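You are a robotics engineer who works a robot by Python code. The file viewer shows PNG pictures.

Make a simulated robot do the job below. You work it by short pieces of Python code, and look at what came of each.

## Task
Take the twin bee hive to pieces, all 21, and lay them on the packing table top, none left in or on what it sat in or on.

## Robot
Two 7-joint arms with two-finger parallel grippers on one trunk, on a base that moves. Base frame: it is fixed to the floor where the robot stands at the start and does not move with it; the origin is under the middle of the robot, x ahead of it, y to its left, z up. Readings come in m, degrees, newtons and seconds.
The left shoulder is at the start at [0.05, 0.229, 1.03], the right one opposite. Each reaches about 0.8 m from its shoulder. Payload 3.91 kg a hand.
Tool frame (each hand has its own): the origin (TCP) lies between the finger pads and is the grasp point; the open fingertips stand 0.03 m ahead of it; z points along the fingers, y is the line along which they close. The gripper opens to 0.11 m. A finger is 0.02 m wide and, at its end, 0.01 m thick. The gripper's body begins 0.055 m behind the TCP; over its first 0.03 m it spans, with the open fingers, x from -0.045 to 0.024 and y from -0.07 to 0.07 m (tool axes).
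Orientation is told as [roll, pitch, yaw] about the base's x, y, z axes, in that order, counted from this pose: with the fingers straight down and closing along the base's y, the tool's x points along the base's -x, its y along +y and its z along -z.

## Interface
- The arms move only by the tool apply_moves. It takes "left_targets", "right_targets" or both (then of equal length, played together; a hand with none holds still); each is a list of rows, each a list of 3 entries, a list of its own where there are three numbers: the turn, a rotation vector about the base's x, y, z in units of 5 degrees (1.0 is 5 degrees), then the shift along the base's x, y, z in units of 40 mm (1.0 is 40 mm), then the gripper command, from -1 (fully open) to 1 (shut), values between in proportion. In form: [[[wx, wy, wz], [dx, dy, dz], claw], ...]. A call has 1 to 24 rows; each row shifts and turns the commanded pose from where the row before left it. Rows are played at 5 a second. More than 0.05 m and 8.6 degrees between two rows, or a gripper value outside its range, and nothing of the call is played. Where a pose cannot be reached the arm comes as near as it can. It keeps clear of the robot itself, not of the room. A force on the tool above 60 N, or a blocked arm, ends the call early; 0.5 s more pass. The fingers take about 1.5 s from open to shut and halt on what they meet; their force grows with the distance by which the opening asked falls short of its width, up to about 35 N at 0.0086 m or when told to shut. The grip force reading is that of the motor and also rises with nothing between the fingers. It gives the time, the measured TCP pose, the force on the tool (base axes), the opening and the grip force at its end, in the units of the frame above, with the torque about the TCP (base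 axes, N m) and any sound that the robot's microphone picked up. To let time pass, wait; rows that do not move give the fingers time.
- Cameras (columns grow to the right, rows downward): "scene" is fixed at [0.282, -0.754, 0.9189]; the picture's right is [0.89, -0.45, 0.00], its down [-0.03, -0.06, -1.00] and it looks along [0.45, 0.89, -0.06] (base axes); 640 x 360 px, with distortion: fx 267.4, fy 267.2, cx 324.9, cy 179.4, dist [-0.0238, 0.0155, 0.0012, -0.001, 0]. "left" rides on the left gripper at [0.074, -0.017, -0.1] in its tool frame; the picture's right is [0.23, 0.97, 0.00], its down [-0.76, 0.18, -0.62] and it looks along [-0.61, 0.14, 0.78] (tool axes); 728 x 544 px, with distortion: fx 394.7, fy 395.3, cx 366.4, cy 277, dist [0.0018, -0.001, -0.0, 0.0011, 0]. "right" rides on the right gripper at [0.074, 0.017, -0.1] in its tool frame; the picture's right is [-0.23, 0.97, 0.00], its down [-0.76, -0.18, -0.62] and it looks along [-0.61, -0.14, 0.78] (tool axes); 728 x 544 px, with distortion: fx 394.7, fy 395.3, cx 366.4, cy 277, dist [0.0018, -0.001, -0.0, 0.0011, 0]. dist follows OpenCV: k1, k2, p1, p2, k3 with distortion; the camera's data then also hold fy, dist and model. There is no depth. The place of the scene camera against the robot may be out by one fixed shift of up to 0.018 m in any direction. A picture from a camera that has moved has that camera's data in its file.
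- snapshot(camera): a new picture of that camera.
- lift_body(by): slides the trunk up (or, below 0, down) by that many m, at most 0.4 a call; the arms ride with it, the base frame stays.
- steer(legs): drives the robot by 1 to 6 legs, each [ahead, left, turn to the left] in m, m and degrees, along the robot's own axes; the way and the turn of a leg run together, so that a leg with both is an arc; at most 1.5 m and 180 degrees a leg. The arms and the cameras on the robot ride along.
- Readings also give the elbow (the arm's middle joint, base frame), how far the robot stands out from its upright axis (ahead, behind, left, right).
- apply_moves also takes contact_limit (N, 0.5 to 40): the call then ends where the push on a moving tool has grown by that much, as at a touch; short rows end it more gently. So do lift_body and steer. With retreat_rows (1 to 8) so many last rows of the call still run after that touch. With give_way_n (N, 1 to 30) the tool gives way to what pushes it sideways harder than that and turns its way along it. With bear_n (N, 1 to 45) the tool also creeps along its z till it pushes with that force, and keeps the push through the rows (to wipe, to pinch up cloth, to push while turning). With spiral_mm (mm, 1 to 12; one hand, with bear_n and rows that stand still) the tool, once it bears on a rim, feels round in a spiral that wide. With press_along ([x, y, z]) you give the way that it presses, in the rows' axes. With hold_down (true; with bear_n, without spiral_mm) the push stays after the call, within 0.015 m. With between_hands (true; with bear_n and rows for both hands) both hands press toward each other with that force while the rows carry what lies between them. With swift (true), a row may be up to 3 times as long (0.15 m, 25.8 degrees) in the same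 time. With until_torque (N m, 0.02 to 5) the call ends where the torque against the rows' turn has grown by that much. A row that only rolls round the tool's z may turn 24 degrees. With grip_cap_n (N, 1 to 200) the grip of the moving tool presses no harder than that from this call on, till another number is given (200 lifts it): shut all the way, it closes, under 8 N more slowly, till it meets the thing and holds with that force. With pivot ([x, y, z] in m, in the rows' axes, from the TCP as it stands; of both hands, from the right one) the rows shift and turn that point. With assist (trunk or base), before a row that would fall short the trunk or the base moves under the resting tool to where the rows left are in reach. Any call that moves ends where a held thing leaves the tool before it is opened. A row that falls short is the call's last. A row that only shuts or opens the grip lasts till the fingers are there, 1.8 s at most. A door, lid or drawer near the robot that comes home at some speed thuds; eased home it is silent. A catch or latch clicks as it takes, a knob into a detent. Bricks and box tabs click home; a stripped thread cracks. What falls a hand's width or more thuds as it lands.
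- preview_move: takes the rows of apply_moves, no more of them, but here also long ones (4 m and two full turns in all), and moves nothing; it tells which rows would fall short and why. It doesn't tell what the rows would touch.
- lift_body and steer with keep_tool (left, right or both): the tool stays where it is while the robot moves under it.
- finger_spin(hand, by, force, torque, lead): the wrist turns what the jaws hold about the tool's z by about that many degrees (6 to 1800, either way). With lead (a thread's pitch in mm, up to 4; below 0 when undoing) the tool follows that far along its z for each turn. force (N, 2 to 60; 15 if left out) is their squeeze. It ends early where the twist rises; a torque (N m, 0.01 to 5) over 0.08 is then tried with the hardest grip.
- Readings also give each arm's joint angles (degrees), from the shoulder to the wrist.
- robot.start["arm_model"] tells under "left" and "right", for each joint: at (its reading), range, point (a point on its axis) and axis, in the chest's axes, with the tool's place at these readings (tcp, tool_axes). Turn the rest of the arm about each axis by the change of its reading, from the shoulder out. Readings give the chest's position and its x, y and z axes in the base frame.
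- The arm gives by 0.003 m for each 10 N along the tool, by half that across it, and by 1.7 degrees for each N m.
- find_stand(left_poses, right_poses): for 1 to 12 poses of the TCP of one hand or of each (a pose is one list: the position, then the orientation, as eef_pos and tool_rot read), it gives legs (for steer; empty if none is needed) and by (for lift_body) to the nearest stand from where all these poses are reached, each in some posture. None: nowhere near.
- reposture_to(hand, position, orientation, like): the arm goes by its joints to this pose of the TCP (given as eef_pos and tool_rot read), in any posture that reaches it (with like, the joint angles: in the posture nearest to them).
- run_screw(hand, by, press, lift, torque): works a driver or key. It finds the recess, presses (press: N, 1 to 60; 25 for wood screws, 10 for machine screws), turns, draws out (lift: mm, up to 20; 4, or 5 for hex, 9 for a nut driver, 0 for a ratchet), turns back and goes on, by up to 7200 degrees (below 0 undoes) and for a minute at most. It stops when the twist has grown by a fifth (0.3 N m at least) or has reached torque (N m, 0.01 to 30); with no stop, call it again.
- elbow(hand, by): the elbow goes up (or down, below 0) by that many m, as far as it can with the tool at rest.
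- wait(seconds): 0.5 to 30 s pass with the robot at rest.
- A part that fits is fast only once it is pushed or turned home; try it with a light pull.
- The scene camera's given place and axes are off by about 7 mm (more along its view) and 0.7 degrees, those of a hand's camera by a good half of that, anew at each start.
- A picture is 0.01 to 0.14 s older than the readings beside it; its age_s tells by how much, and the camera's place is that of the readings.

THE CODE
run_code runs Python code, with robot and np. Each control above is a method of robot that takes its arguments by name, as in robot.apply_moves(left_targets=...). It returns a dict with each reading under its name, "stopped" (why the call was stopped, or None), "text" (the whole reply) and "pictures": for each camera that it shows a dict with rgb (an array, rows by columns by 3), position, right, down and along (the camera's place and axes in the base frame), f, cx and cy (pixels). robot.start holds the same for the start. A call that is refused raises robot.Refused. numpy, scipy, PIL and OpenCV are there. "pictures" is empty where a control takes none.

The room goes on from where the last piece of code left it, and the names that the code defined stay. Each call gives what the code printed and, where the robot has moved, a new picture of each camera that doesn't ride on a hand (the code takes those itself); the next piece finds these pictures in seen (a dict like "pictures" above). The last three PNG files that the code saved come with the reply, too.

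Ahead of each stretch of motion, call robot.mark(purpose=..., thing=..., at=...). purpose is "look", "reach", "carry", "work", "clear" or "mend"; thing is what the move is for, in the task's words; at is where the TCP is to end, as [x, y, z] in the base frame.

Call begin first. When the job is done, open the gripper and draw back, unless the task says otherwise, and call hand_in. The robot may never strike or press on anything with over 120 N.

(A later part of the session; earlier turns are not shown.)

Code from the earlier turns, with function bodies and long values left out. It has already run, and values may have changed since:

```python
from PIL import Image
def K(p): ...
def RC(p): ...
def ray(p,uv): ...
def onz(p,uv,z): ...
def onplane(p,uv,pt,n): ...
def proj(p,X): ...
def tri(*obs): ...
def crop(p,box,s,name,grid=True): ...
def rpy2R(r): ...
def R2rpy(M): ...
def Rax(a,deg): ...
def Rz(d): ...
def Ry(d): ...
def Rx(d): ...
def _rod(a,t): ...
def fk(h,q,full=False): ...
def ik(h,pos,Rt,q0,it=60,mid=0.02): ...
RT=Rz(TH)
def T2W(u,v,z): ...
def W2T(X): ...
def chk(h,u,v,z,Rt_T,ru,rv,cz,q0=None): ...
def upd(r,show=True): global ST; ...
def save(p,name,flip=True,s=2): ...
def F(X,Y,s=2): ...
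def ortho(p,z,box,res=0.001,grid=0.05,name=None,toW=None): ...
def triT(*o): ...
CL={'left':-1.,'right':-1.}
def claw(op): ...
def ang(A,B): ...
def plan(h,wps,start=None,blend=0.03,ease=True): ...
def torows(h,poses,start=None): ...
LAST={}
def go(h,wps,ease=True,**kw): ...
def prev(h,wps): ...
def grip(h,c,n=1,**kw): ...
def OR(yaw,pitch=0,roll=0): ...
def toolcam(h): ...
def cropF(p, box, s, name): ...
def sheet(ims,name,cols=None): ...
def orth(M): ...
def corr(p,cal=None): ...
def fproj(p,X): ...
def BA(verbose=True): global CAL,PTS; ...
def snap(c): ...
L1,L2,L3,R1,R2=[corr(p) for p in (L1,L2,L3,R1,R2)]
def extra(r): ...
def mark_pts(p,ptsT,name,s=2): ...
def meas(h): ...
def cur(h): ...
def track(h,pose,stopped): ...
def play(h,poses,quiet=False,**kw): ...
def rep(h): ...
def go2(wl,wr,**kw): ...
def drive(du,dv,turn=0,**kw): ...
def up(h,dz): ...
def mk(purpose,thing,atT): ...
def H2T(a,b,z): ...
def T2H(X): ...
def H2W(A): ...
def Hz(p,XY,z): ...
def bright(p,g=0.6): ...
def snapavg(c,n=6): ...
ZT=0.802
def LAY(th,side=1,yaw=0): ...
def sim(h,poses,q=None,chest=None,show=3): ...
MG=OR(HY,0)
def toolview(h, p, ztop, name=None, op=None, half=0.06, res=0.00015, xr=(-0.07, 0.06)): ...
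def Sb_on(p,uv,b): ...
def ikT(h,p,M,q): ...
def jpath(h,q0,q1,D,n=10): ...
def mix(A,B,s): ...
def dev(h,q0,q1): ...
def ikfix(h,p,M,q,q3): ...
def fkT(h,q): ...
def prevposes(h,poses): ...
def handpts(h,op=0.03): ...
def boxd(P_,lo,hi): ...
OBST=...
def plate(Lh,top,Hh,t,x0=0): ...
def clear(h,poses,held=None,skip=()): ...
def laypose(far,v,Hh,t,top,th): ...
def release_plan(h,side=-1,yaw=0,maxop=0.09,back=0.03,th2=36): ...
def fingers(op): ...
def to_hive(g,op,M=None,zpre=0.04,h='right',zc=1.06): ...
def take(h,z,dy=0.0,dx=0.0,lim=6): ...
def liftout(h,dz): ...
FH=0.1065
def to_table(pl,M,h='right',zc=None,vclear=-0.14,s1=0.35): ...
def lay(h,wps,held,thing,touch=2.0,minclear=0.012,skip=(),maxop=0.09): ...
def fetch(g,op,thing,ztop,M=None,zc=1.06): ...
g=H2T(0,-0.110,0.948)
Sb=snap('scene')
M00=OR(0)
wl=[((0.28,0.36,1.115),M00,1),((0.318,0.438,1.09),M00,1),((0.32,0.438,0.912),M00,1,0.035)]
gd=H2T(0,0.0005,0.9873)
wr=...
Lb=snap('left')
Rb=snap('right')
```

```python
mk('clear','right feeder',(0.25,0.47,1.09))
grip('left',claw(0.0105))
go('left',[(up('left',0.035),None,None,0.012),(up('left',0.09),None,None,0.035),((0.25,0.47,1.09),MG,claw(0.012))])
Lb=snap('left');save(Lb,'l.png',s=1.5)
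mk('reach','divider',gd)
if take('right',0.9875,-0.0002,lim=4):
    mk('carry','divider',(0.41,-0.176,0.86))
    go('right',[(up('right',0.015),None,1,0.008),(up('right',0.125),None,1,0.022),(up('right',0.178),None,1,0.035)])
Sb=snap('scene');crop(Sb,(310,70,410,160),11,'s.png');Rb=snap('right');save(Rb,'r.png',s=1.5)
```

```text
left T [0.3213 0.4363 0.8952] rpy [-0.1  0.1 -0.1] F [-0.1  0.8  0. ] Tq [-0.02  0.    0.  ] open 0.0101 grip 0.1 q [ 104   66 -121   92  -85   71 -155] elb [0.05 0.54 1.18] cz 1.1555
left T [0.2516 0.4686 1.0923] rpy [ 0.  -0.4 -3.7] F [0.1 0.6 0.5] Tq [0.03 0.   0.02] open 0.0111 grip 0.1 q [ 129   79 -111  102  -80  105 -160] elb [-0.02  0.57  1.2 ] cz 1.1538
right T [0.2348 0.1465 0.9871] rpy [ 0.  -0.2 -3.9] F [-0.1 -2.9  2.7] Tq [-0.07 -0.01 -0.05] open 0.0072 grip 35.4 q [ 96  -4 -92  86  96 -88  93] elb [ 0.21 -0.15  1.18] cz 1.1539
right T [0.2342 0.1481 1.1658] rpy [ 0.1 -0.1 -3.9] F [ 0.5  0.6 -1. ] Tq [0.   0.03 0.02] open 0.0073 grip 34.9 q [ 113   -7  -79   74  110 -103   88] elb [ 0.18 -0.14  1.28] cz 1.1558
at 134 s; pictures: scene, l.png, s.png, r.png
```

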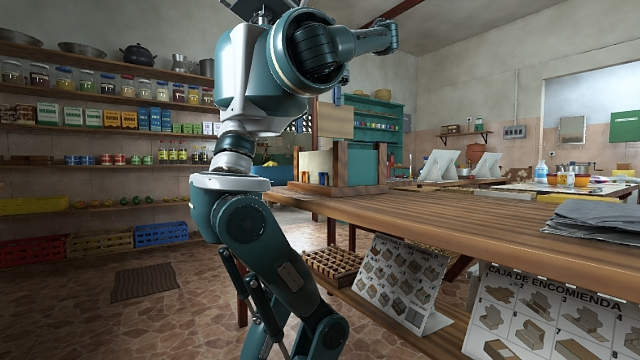

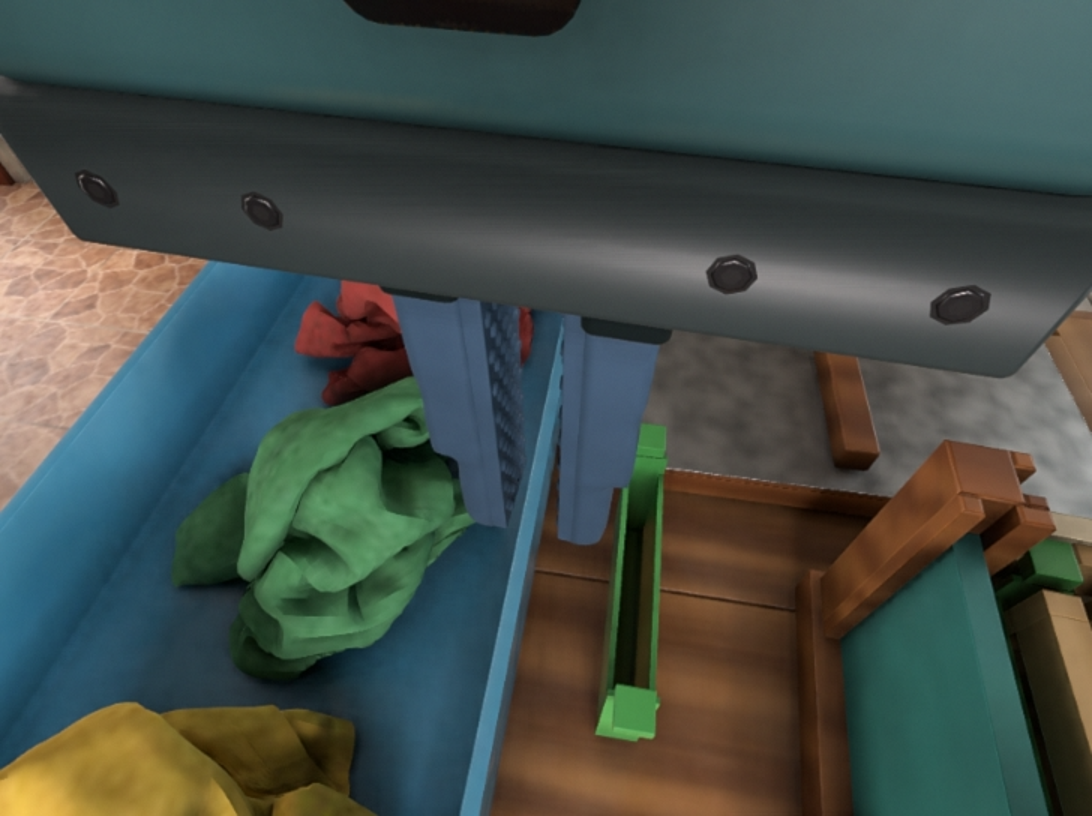

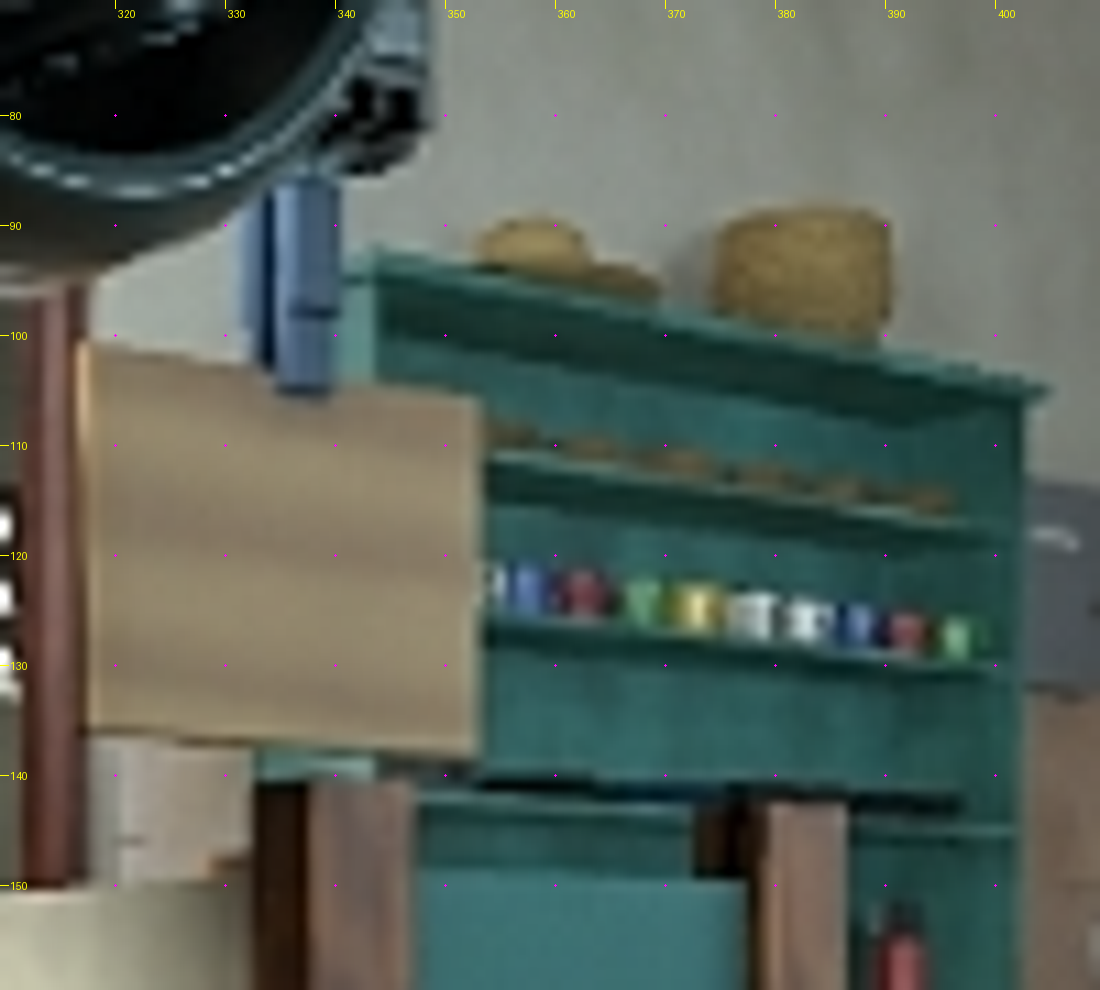

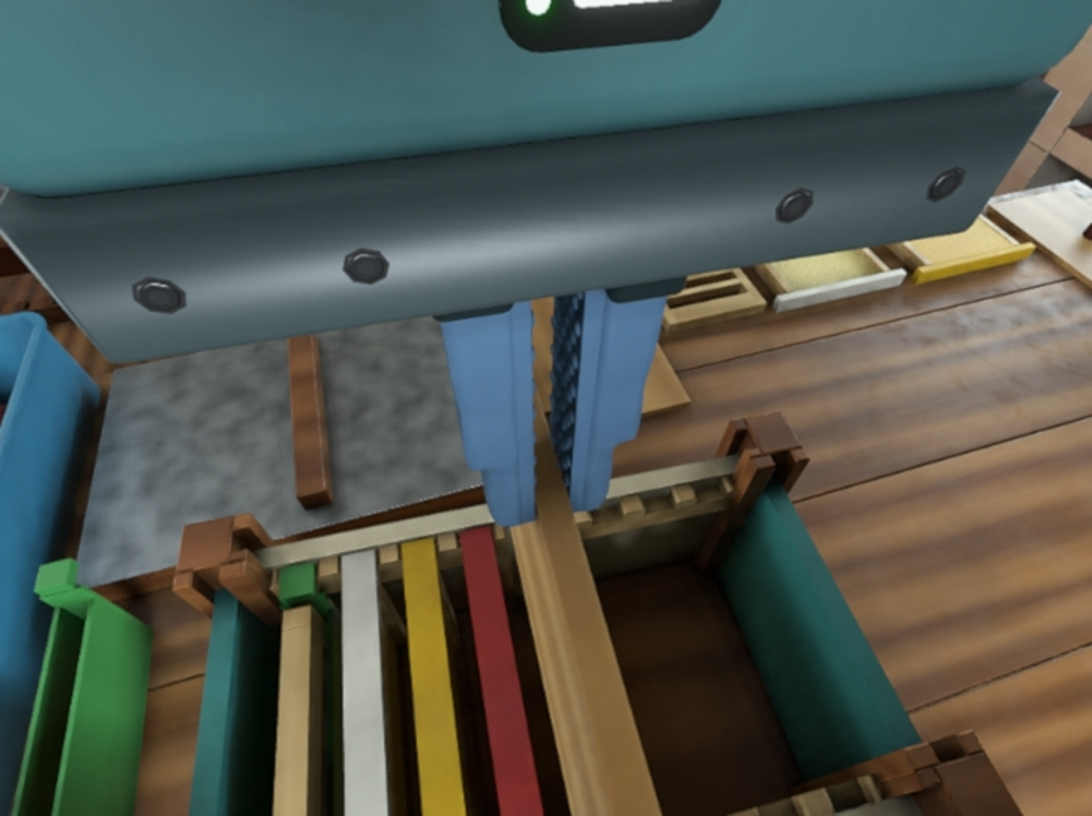

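```python
for uv in [(317.5,100.7),(317.5,136),(353,106),(353,138.6)]: print(Sb_on(Sb,uv,-0.003))
ortho(Rb,ZT,(0.25,0.72,-0.75,0.15),res=0.0006,grid=0.02,name='o.png')
DH=0.134
Mt=LAY(21,-1); pl=laypose(0.547,-0.174,DH,0.008,0.0205,21);print(pl)
def to_table(pl,M,h='right',zc=None,vclear=-0.17,s1=0.3,du=0.3):
    p,M0=cur(h); zc=zc or p[2]+0.01
    w1=np.array([p[0]+du*(pl[0]-p[0]),min(vclear,p[1]+0.45*(pl[1]-p[1])),zc])
    return [(w1,mix(M0,M,s1),1),(pl+[-0.01,0,0.07],M,1),(pl+[0,0,0.006],M,1,0.025)]
wps=to_table(pl,Mt,vclear=-0.15,s1=0.35,du=0.4); held=plate(0.168,0.0205,DH,0.008)
clear('right',plan('right',wps),held); prev('right',wps); sim('right',plan('right',wps))
```

```text
[-0.0777 -0.003   1.1504]
[-0.078 -0.003  1.018]
[ 0.092  -0.003   1.1496]
[ 0.0929 -0.003   1.0162]
[ 0.4041953  -0.174       0.86110217]
clear {'hand-table': (0.019, 20), 'held-hive': (0.02, 3), 'held-table': (0.006, 20)} of 21
every row is in reach
0 [0.237 0.132 1.166] [ 113.   -5.  -80.   76.  110. -104.   86.] dq 2.0 0.0 elb [ 0.19 -0.15  1.28]
3 [0.264 0.016 1.17 ] [ 116.   13.  -83.   92.  106. -107.   71.] dq 6.0 0.0 elb [ 0.18 -0.25  1.29]
6 [ 0.291 -0.104  1.174] [ 119.   32.  -87.  105.   96. -107.   50.] dq 8.0 0.0 elb [ 0.14 -0.34  1.29]
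9 [ 0.32  -0.155  1.127] [116.  42. -95. 117.  77. -98.  35.] dq 8.0 0.0 elb [ 0.12 -0.39  1.26]
12 [ 0.349 -0.162  1.05 ] [ 108.   45. -107.  125.   48.  -86.   28.] dq 11.0 0.0 elb [ 0.12 -0.4   1.22]
15 [ 0.379 -0.17   0.972] [  98.   48. -119.  123.   14.  -73.   23.] dq 12.0 0.0 elb [ 0.12 -0.41  1.18]
18 [ 0.4   -0.174  0.897] [  85.   46. -123.  113.   -9.  -64.   26.] dq 4.0 0.0 elb [ 0.13 -0.41  1.13]
20 [ 0.404 -0.174  0.867] [  80.   45. -121.  108.  -13.  -63.   28.] dq 2.0 0.0 elb [ 0.13 -0.4   1.11]
at 134 s; pictures: scene, o.png
```

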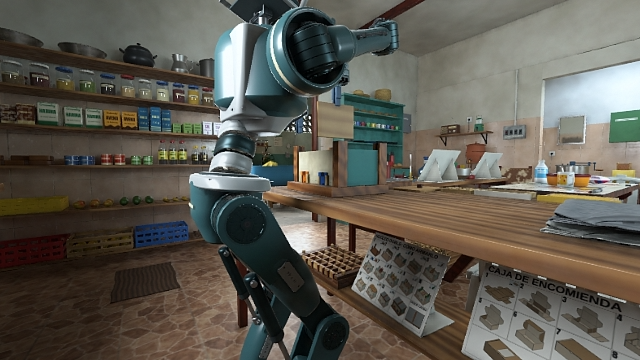

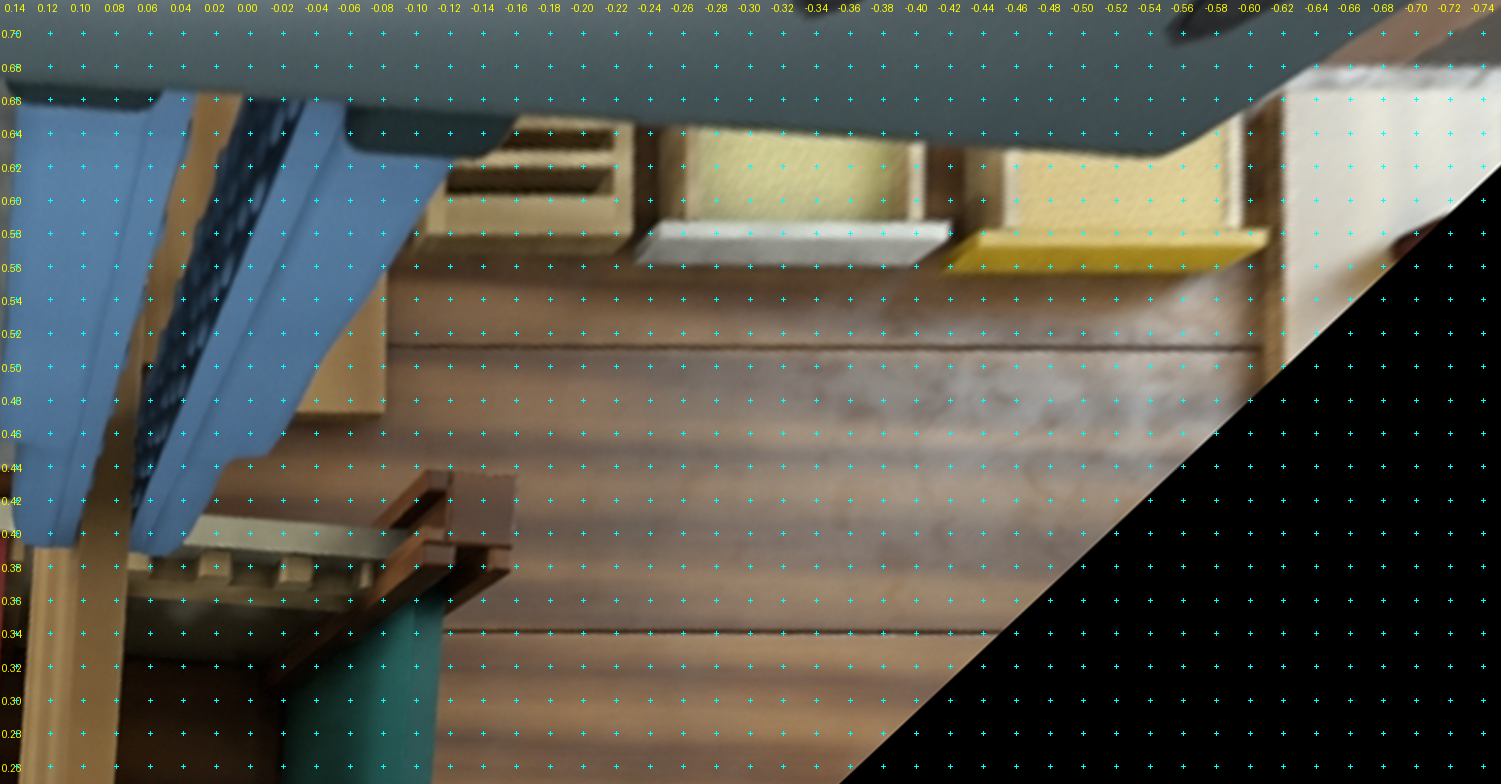

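```python
DH=0.133
Mt=LAY(20.5,-1); pl=laypose(0.549,-0.173,DH,0.008,0.0205,20.5)
wps=to_table(pl,Mt,vclear=-0.15,s1=0.35,du=0.4)
mk('carry','divider',pl)
ok=lay('right',wps,held,'divider',touch=1.8)
if ok: go('right',LAST['rel'])
Rc=snap('right');Image.fromarray(np.rot90(Rc['rgb'],-1)).save('r.png');crop(snap('scene'),(380,130,620,240),5,'s.png')
```

```text
clear {'hand-hive': (0.06, 13), 'hand-table': (0.017, 20), 'held-hive': (0.02, 3), 'held-table': (0.006, 20)} of 21
every row is in reach
right T [ 0.4088 -0.1735  0.8634] rpy [-69.4   0.1  90.2] F [-0.2 -0.6 -1.5] Tq [-0.01  0.09 -0.03] open 0.0073 grip 34.9 q [  81   44 -122  107  -13  -63   28] elb [ 0.13 -0.4   1.11] cz 1.1517
STOPPED stopped in row 4 (right hand): the force on the tool changed by as much as was asked; the 
right T [ 0.4065 -0.1733  0.8582] rpy [-69.4   0.1  90.2] F [-0.4  0.7 -0.5] Tq [ 0.01  0.05 -0.01] open 0.0071 grip 34.5 q [  79   44 -122  106  -14  -63   28] elb [ 0.13 -0.4   1.1 ] cz 1.1517
right T [ 0.4066 -0.1733  0.858 ] rpy [-69.3   0.1  90.2] F [-0.2 -0.2 -0.1] Tq [0.01 0.02 0.01] open 0.0722 grip 0.3 q [  79   44 -122  106  -14  -63   28] elb [ 0.13 -0.4   1.1 ] cz 1.1517
right T [ 0.3906 -0.1717  0.8596] rpy [-54.    0.   90.2] F [ 0.3 -1.1  0.1] Tq [ 0.04 -0.03 -0.03] open 0.0722 grip 0.1 q [  87   46 -122  111   10  -57   16] elb [ 0.13 -0.4   1.13] cz 1.1517
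at 143 s; pictures: scene, r.png, s.png
```

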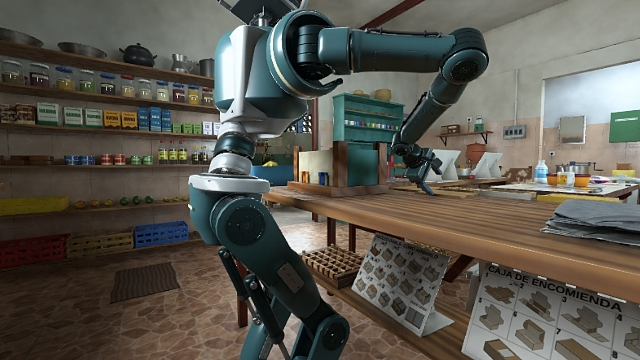

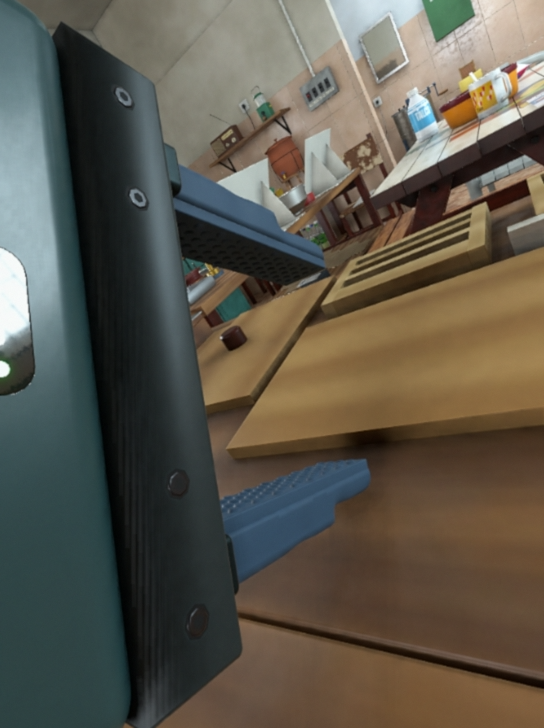

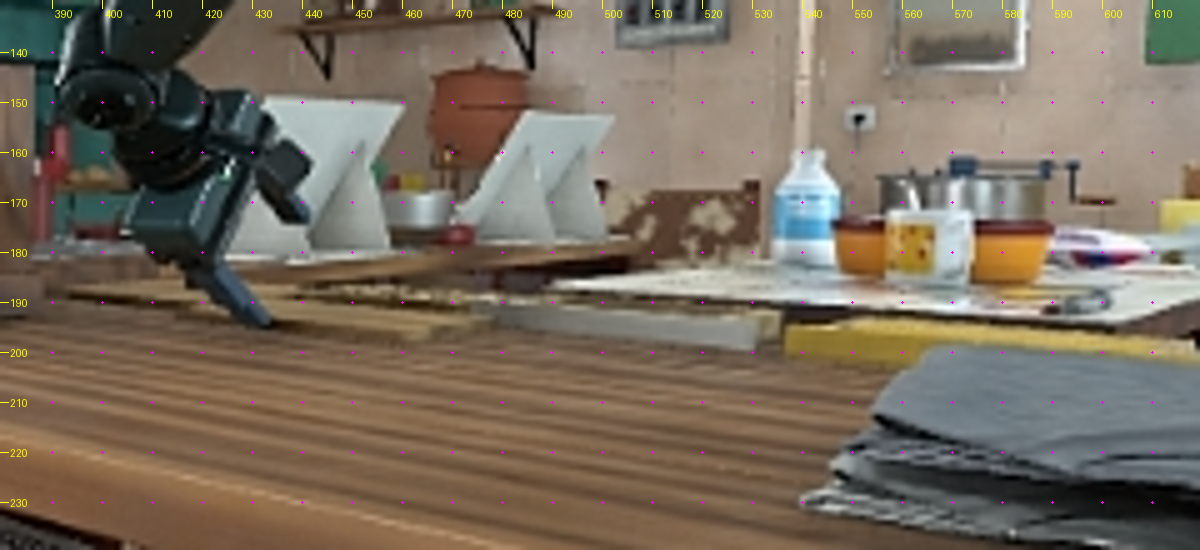

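```python
R1,R2=corr(R1),corr(R2)
sheet([cropF(R1,(1170,580,1456,940),2.5,None),cropF(R2,(1170,680,1456,1040),2.5,None)],'a.png')
Sx=snap('scene')
for uv in [(540,230),(555,212),(566,199),(572,198),(600,199),(548,222)]:
    print(uv,[W2T(onplane(Sx,uv,T2W(0,v,0),RT[:,1])).round(3) for v in (-0.53,-0.55,-0.58)])
print('yellow frame near-left bottom by scene',W2T(onplane(Sx,(536,200.5),T2W(0,-0.418,0),RT[:,1])).round(3))
print(triT((R1,F(1192,672)),(R2,F(1266,781))),triT((R1,F(1212,668)),(R2,F(1289,775))))
```

```text
(540, 230) [array([ 0.22 , -0.53 ,  0.786]), array([ 0.141, -0.55 ,  0.802]), array([ 0.022, -0.58 ,  0.827])]
(555, 212) [array([ 0.317, -0.53 ,  0.811]), array([ 0.226, -0.55 ,  0.824]), array([ 0.09 , -0.58 ,  0.844])]
(566, 199) [array([ 0.403, -0.53 ,  0.833]), array([ 0.301, -0.55 ,  0.843]), array([ 0.149, -0.58 ,  0.859])]
(572, 198) [array([ 0.459, -0.53 ,  0.831]), array([ 0.351, -0.55 ,  0.841]), array([ 0.188, -0.58 ,  0.858])]
(600, 199) [array([ 0.831, -0.53 ,  0.798]), array([ 0.677, -0.55 ,  0.813]), array([ 0.446, -0.58 ,  0.835])]
(548, 222) [array([ 0.27 , -0.53 ,  0.795]), array([ 0.185, -0.55 ,  0.81 ]), array([ 0.057, -0.58 ,  0.833])]
yellow frame near-left bottom by scene [ 0.607 -0.418  0.798]
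(array([ 0.3151, -0.5116,  0.8368]), [array([ 0.3, -0.1]), array([-0.3,  0.1])]) (array([ 0.3156, -0.5332,  0.8341]), [array([-0.1,  0. ]), array([ 0.1, -0. ])])
at 143 s; pictures: a.png
```

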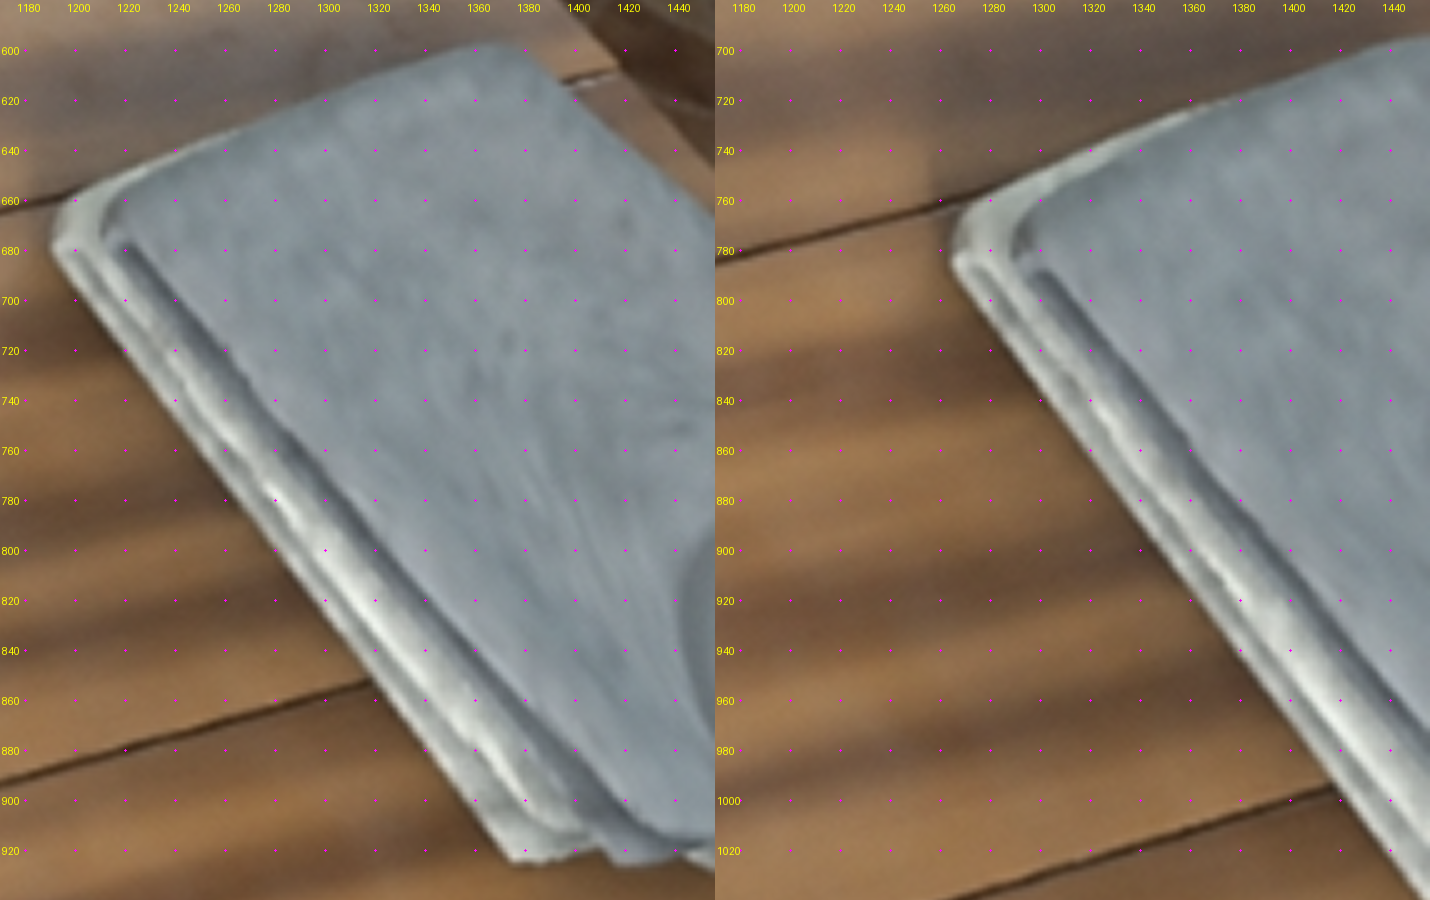

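```python
OBST['cloth']=('T',(0.10,-0.77,0.8),(0.34,-0.525,0.842))
Rb=fetch(H2T(0.028,-0.0218,0.9718),0.025,'right red frame',0.9563)
```

```text
clear {'hand-hive': (0.021, 5), 'hand-table': (0.046, 0), 'held-hive': (0.023, 10), 'held-table': (0.031, 0)} of 15
every row is in reach
right T [0.261  0.1197 1.0103] rpy [-0.1 -0.1 -3.8] F [ 0.1 -0.1  0.1] Tq [ 0.01 -0.02  0.  ] open 0.0257 grip 0.0 q [ 97   0 -88  85  97 -92  88] elb [ 0.21 -0.17  1.19] cz 1.15
at 147 s; pictures: scene, o.png
```

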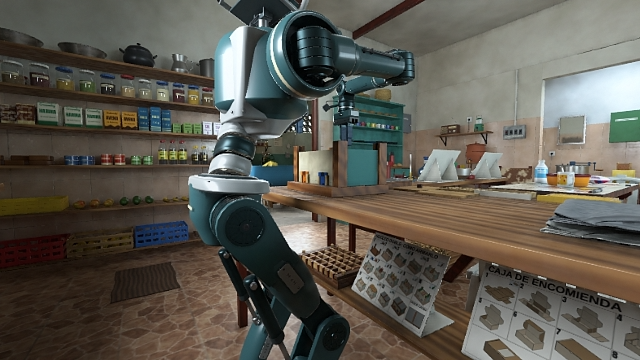

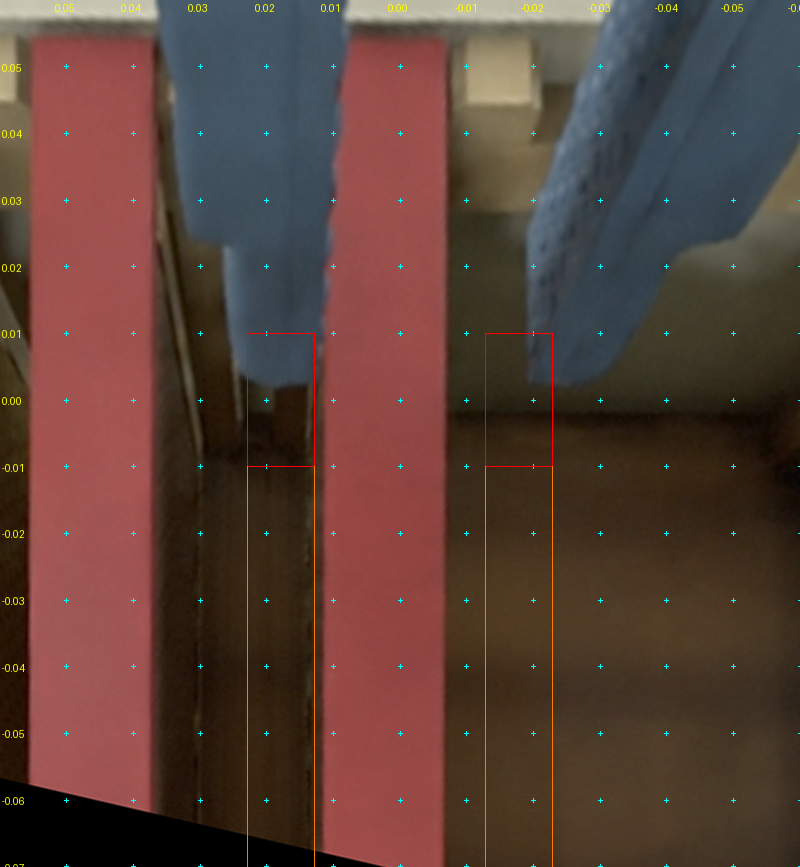

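```python
Mt=LAY(25,-1); pl=laypose(0.544,-0.499,FH,0.018,0.0145,25)
if take('right',0.9718,0.0022):
    mk('carry','right red frame',pl)
    go('right',liftout('right',0.158))
held=plate(0.168,0.0145,FH,0.018,0.03)
wps=to_table(pl,Mt,zc=cur('right')[0][2]+0.02,s1=0.3,du=0.5)
clear('right',plan('right',wps),held)
back=[(pl+[0,0,-0.004],Mt),(pl+[-0.025,0,0.0],LAY(30,-1)),(pl+[-0.025,0.02,0.045],LAY(30,-1)),((0.41,-0.36,0.98),LAY(34,-1)),((0.33,-0.15,1.06),mix(LAY(36,-1),MG,0.6)),(H2T(0,0.022,1.06),MG),((0.33,-0.14,1.1),mix(MG,Mt,0.3)),((0.44,-0.16,0.87),Mt)]
prev('right',wps+back)
crop(snap('scene'),(310,80,410,160),8,'s.png')
```

```text
right T [0.2618 0.1226 0.9708] rpy [-0.2 -0.1 -3.8] F [ 0.2 -1.9 -0.4] Tq [-0.04  0.01 -0.01] open 0.0173 grip 34.4 q [ 94   0 -92  85  94 -88  88] elb [ 0.21 -0.17  1.17] cz 1.1499
right T [0.2597 0.124  1.131 ] rpy [-0.1 -0.1 -3.8] F [-0.  -0.9 -1.3] Tq [-0.02 -0.05  0.03] open 0.0173 grip 35.0 q [ 107   -3  -80   76  105 -103   85] elb [ 0.2  -0.16  1.25] cz 1.1527
clear {'hand-cloth': (0.002, 21), 'hand-table': (0.025, 21), 'held-hive': (0.019, 3), 'held-table': (0.006, 21)} of 22
every row is in reach
at 152 s; pictures: scene, s.png
```

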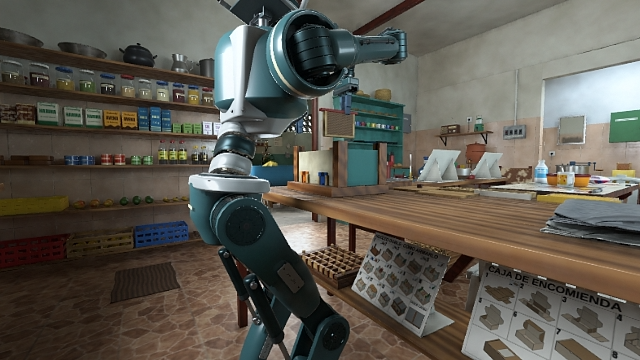

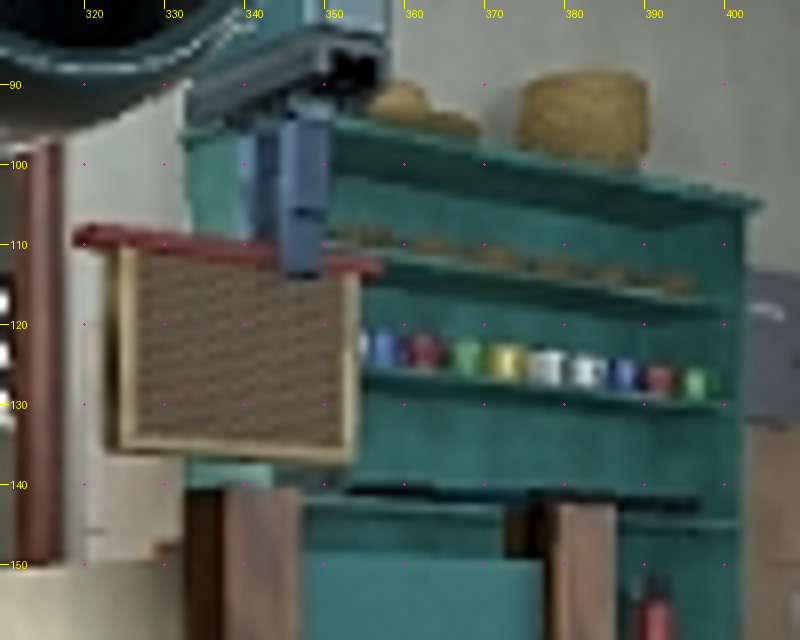

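```python
Mt=LAY(27,-1); pl=laypose(0.544,-0.498,FH,0.018,0.0145,27)
wps=to_table(pl,Mt,zc=cur('right')[0][2]+0.02,s1=0.3,du=0.5)
ok=lay('right',wps,held,'right red frame')
if ok:
    op,w=release_plan('right',th2=34,back=0.024); clear('right',plan('right',w)); go('right',w)
Rc=snap('right');Image.fromarray(np.rot90(Rc['rgb'],-1)).save('r.png');crop(snap('scene'),(400,130,640,240),5,'s.png')
```

```text
clear {'hand-cloth': (0.006, 21), 'hand-table': (0.032, 21), 'held-hive': (0.02, 3), 'held-table': (0.006, 21)} of 22
every row is in reach
right T [ 0.442  -0.4989  0.8701] rpy [-62.5  -0.2  89.9] F [ 0.   0.  -1.8] Tq [ 0.    0.08 -0.02] open 0.0173 grip 35.2 q [ 61  71 -88  72  30   0 -30] elb [ 0.01 -0.48  1.1 ] cz 1.1542
STOPPED stopped in row 4 (right hand): the force on the tool changed by as much as was asked; the 
right T [ 0.4431 -0.4992  0.861 ] rpy [-62.8   0.1  89.8] F [ 0.6 -0.2 -0.3] Tq [-0.02  0.04 -0.01] open 0.0173 grip 35.2 q [ 56  70 -83  70  29   0 -31] elb [ 0.01 -0.48  1.09] cz 1.1542
right T [ 0.4432 -0.4993  0.8606] rpy [-62.8   0.1  89.8] F [-0.2 -0.3  0.9] Tq [-0.01 -0.01  0.02] open 0.0759 grip 0.3 q [ 56  70 -83  70  28   0 -31] elb [ 0.01 -0.48  1.09] cz 1.1542
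clear {'hand-cloth': (0.002, 0), 'hand-table': (0.023, 0)} of 4
right T [ 0.4229 -0.4986  0.8625] rpy [-56.5  -0.2  89.8] F [ 0.5 -0.5  0.3] Tq [-0.01  0.02  0.01] open 0.0759 grip 0.2 q [  83   72 -117   75   35   -1  -27] elb [ 0.01 -0.48  1.13] cz 1.1542
at 161 s; pictures: scene, r.png, s.png
```

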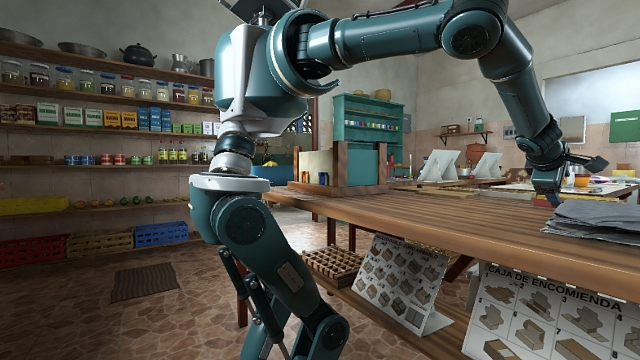

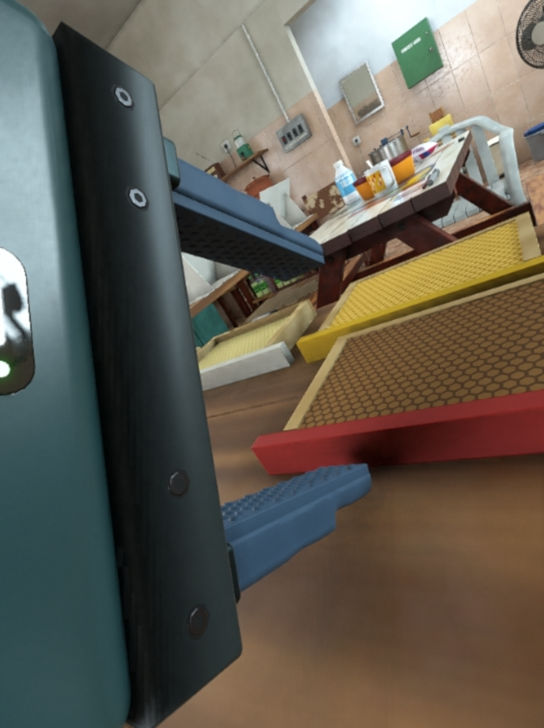

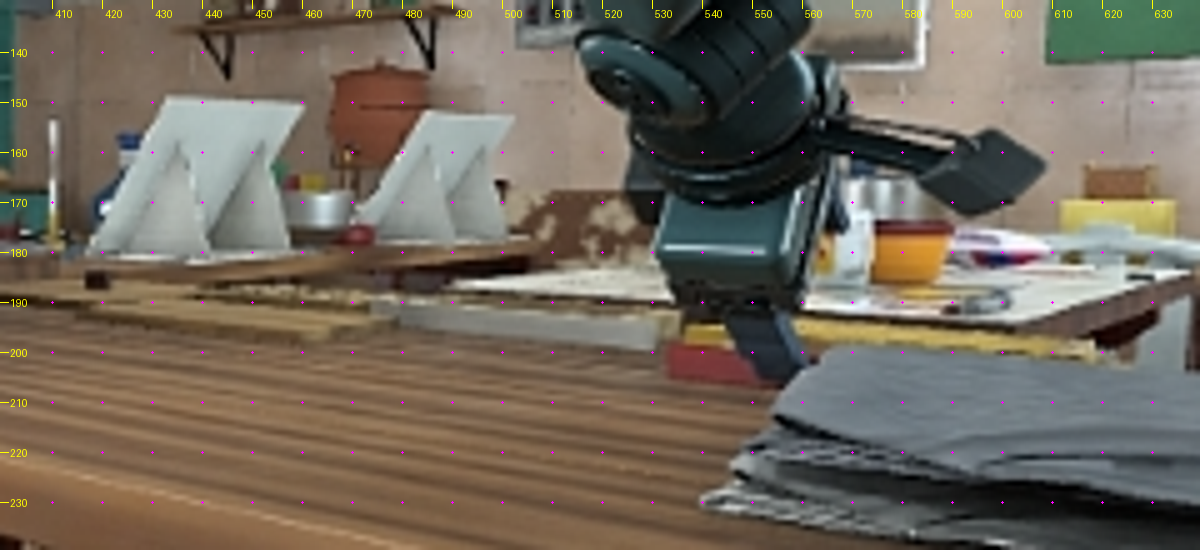

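```python
ortho(Rc,ZT,(0.40,0.70,-0.65,-0.2),res=0.0005,grid=0.02,name='a.png')
def fetch2(g,op,thing,ztop,pre,M=None,zc=1.06):
    M=MG if M is None else M; M0=pre[-1][1]; p0=np.array(pre[-1][0]); pg=np.array(g)+[0,0,0.04]
    w3=np.array([pg[0]+0.01,pg[1]-0.03,zc]); w2=(p0+w3)/2; w2[2]=zc; w2[1]=min(w2[1],-0.13)
    wps=pre+[(w2,mix(M0,M,0.6),claw(op)),(w3,M,claw(op)),(pg,M,claw(op),0.03)]
    ps=plan('right',wps); clear('right',ps[:-3],fingers(0.03)); r=prev('right',wps+[(g,M),((0.33,-0.14,1.1),mix(MG,LAY(23,-1),0.3)),((0.44,-0.16,0.87),LAY(23,-1))])
    if 'every row' not in r['text']: return None
    mk('reach',thing,g); play('right',ps)
    p=snap('right'); toolview('right',p,ztop,'o.png'); return p
p0,M0=cur('right')
Rb=fetch2(H2T(0.0,0.023,0.9718),0.023,'left red frame',0.9563,[(p0+[-0.005,0.02,0.045],LAY(32,-1),CL['right'],0.03),((0.41,-0.36,0.98),LAY(34,-1),claw(0.05))])
```

```text
clear {'hand-cloth': (0.007, 0), 'hand-table': (0.042, 0), 'held-hive': (0.038, 16), 'held-cloth': (0.055, 0), 'held-table': (0.032, 0)} of 21
every row is in reach
right T [0.2346 0.1687 1.0134] rpy [ 0.1 -0.1 -4.2] F [ 1.  -0.3 -0.3] Tq [ 0.02 -0.02  0.03] open 0.0234 grip 0.1 q [102  -8 -93  80 102 -87  92] elb [ 0.2  -0.13  1.21] cz 1.1529
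at 166 s; pictures: scene, a.png, o.png
```

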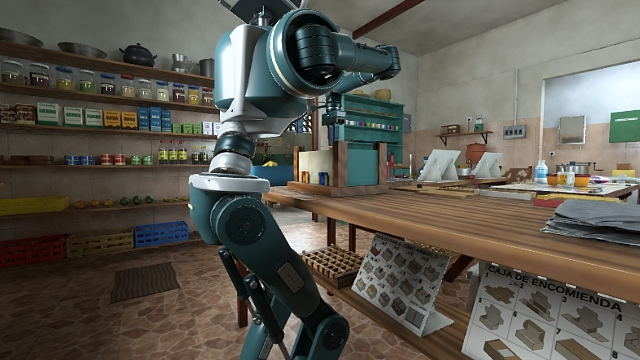

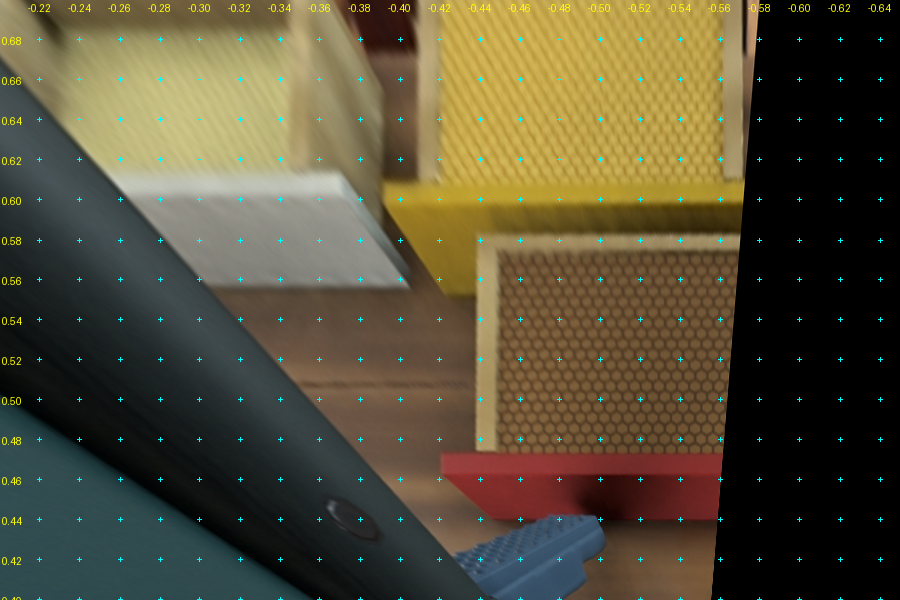

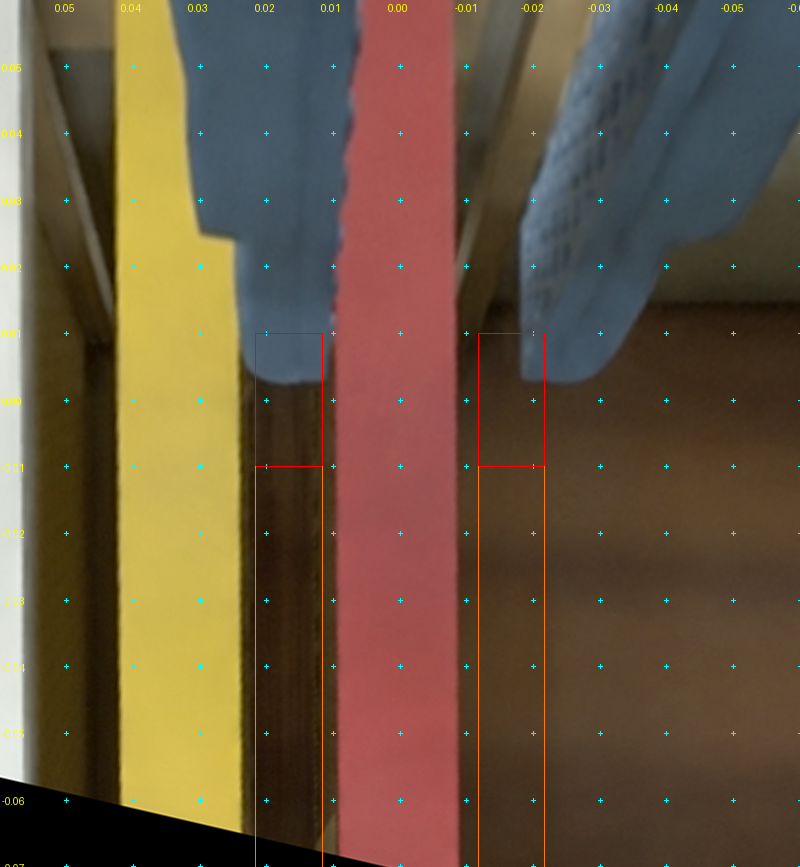

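```python
Mt=LAY(23,-1); pl=laypose(0.545,-0.351,FH,0.018,0.0145,23); held=plate(0.168,0.0145,FH,0.018,0.0)
if take('right',0.9718,0.0002):
    mk('carry','left red frame',pl)
    go('right',liftout('right',0.158))
    wps=to_table(pl,Mt,zc=cur('right')[0][2]+0.02,s1=0.3,du=0.5)
    ok=lay('right',wps,held,'left red frame')
    if ok:
        op,w=release_plan('right',th2=33,back=0.027); go('right',w)
Rc=snap('right');Image.fromarray(np.rot90(Rc['rgb'],-1)).save('r.png');ortho(Rc,ZT,(0.36,0.70,-0.55,-0.05),res=0.0005,grid=0.02,name='a.png')
```

```text
right T [0.2348 0.1688 0.973 ] rpy [ 0.1 -0.1 -4.2] F [-0.3  1.   1.3] Tq [-0.04 -0.04  0.01] open 0.0174 grip 34.8 q [ 98  -9 -97  81 100 -83  92] elb [ 0.21 -0.13  1.2 ] cz 1.1541
right T [0.2343 0.1681 1.1303] rpy [ 0.1 -0.1 -4.3] F [-0.5 -0.3 -1.6] Tq [ 0.02  0.01 -0.01] open 0.0171 grip 34.4 q [112 -10 -84  72 110 -98  88] elb [ 0.18 -0.12  1.27] cz 1.1547
clear {'hand-table': (0.019, 22), 'held-hive': (0.022, 2), 'held-table': (0.006, 22)} of 23
every row is in reach
right T [ 0.437  -0.3518  0.8619] rpy [-66.6   0.2  90.2] F [ 0.3  0.2 -1.4] Tq [ 0.01  0.07 -0.01] open 0.0171 grip 34.7 q [  73   65 -109   93  -22  -30   27] elb [ 0.04 -0.47  1.11] cz 1.1567
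STOPPED stopped in row 4 (right hand): the force on the tool changed by as much as was asked; the 
right T [ 0.4371 -0.3515  0.8554] rpy [-66.7   0.2  90.2] F [ 0.3  0.7 -0.6] Tq [0.07 0.03 0.05] open 0.0171 grip 35.0 q [  71   64 -108   92  -24  -30   28] elb [ 0.04 -0.47  1.1 ] cz 1.1567
right T [ 0.4371 -0.3517  0.8551] rpy [-66.7   0.1  90.2] F [ 0.   0.3 -0.7] Tq [-0.   -0.02  0.  ] open 0.0648 grip 0.3 q [  71   64 -108   92  -24  -30   29] elb [ 0.04 -0.46  1.1 ] cz 1.1567
right T [ 0.4181 -0.3511  0.8559] rpy [-57.2  -0.1  90.2] F [ 0.2 -0.1 -1.1] Tq [ 0.   -0.04  0.  ] open 0.0649 grip 0.1 q [  83   66 -118   97   -1  -27   11] elb [ 0.04 -0.47  1.13] cz 1.1567
at 180 s; pictures: scene, r.png, a.png
```

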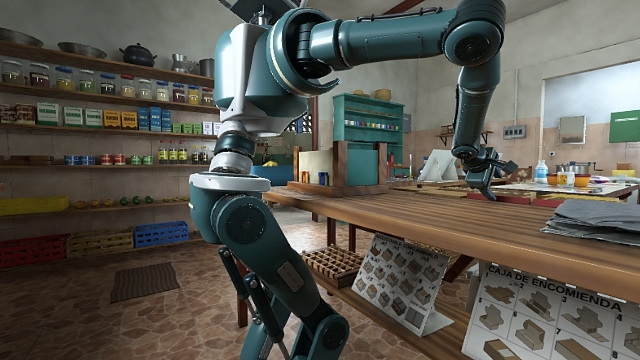

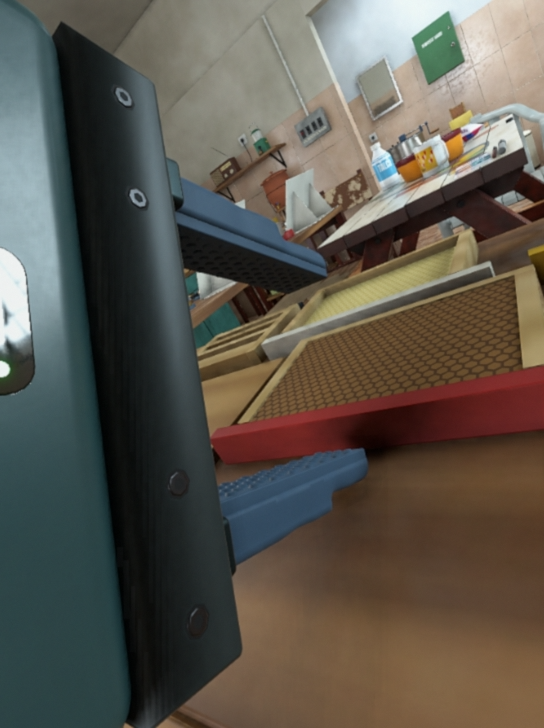

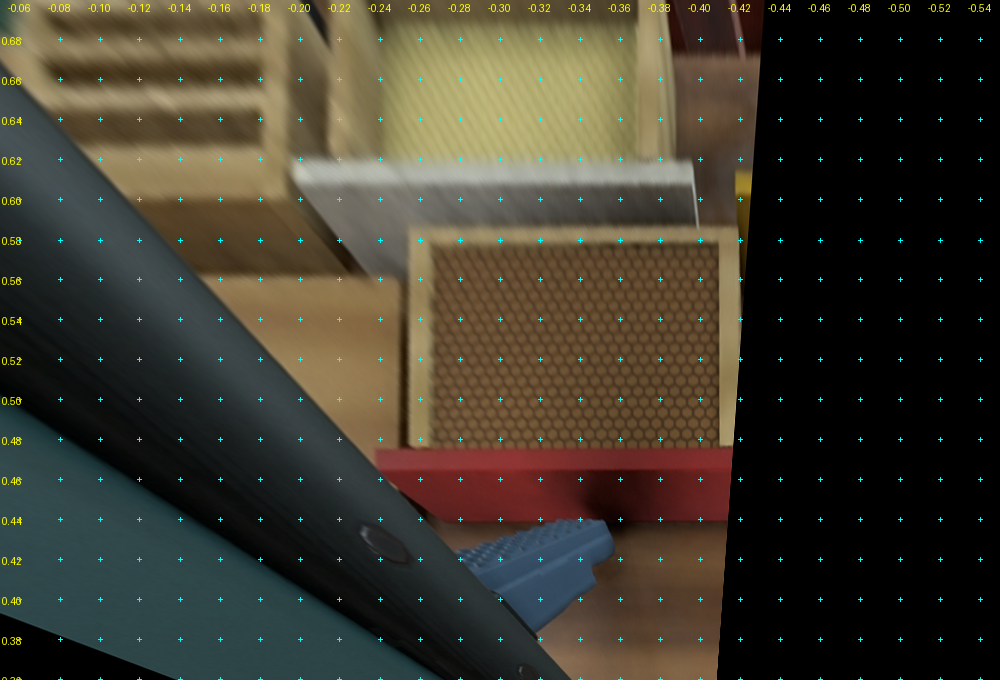

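```python
p0,M0=cur('right')
Rb=fetch2(H2T(0.0,0.056,0.9718),0.023,'left yellow frame',0.9563,[(p0+[-0.012,0.01,0.05],LAY(37,-1),claw(0.055),0.035)])
p0=cur('right')[0]; top=np.array([p0[0],p0[1],1.13])
for far,v,Hh in [(0.428,-0.426,FH),(0.408,-0.26,FH),(0.408,-0.108,0.0985)]:
    pl=laypose(far,v,Hh,0.018,0.0145,24); Mt=LAY(24,-1)
    prev('right',[(top,MG),((0.28,-0.17,1.15),mix(MG,Mt,0.3)),(pl+[0,0,0.07],Mt),(pl+[0,0,-0.004],Mt),(pl+[-0.022,0,0],LAY(34,-1)),(pl+[-0.03,0,0.05],LAY(37,-1)),((0.27,-0.14,1.06),mix(LAY(37,-1),MG,0.6)),(H2T(0,0.1215,1.06),MG),(H2T(0,0.1215,0.969),MG),(H2T(0,0.1215,1.12),MG)])
```

```text
clear {'hand-table': (0.039, 0), 'held-hive': (0.037, 12), 'held-table': (0.029, 0)} of 18
every row is in reach
right T [0.2373 0.2036 1.011 ] rpy [-0.3  0.3 -3.9] F [-0.2 -0.8  0.6] Tq [ 0.03 -0.04 -0.02] open 0.0233 grip 0.1 q [101 -15 -93  71 102 -88  89] elb [ 0.19 -0.09  1.21] cz 1.1545
right hand would fall short: row 8, 9, 10 (row 8: joint 2 at its end (1 is at the shoulder); short by 0.034 m and 3.0 degrees; no clear posture reaches the last pose from here; it does with the base 0.071 m ahead and 0.071 to the left; it does with the tool turned by [15.0, 1.0, 0.0] degrees about the base axes; with assist the robot looks for a place from which the rows are in reach)
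right hand would fall short: row 8, 9, 10 (row 8: joint 2 at its end (1 is at the shoulder); short by 0.034 m and 3.0 degrees; no clear posture reaches the last pose from here; it does with the base 0.071 m ahead and 0.071 to the left; it does with the tool turned by [15.0, 1.0, 0.0] degrees about the base axes; with assist the robot looks for a place from which the rows are in reach)
right hand would fall short: row 8, 9, 10 (row 8: joint 2 at its end (1 is at the shoulder); short by 0.034 m and 3.0 degrees; no clear posture reaches the last pose from here; it does with the base 0.071 m ahead and 0.071 to the left; it does with the tool turned by [15.0, 1.0, 0.0] degrees about the base axes; with assist the robot looks for a place from which the rows are in reach)
at 184 s; pictures: scene, o.png
```

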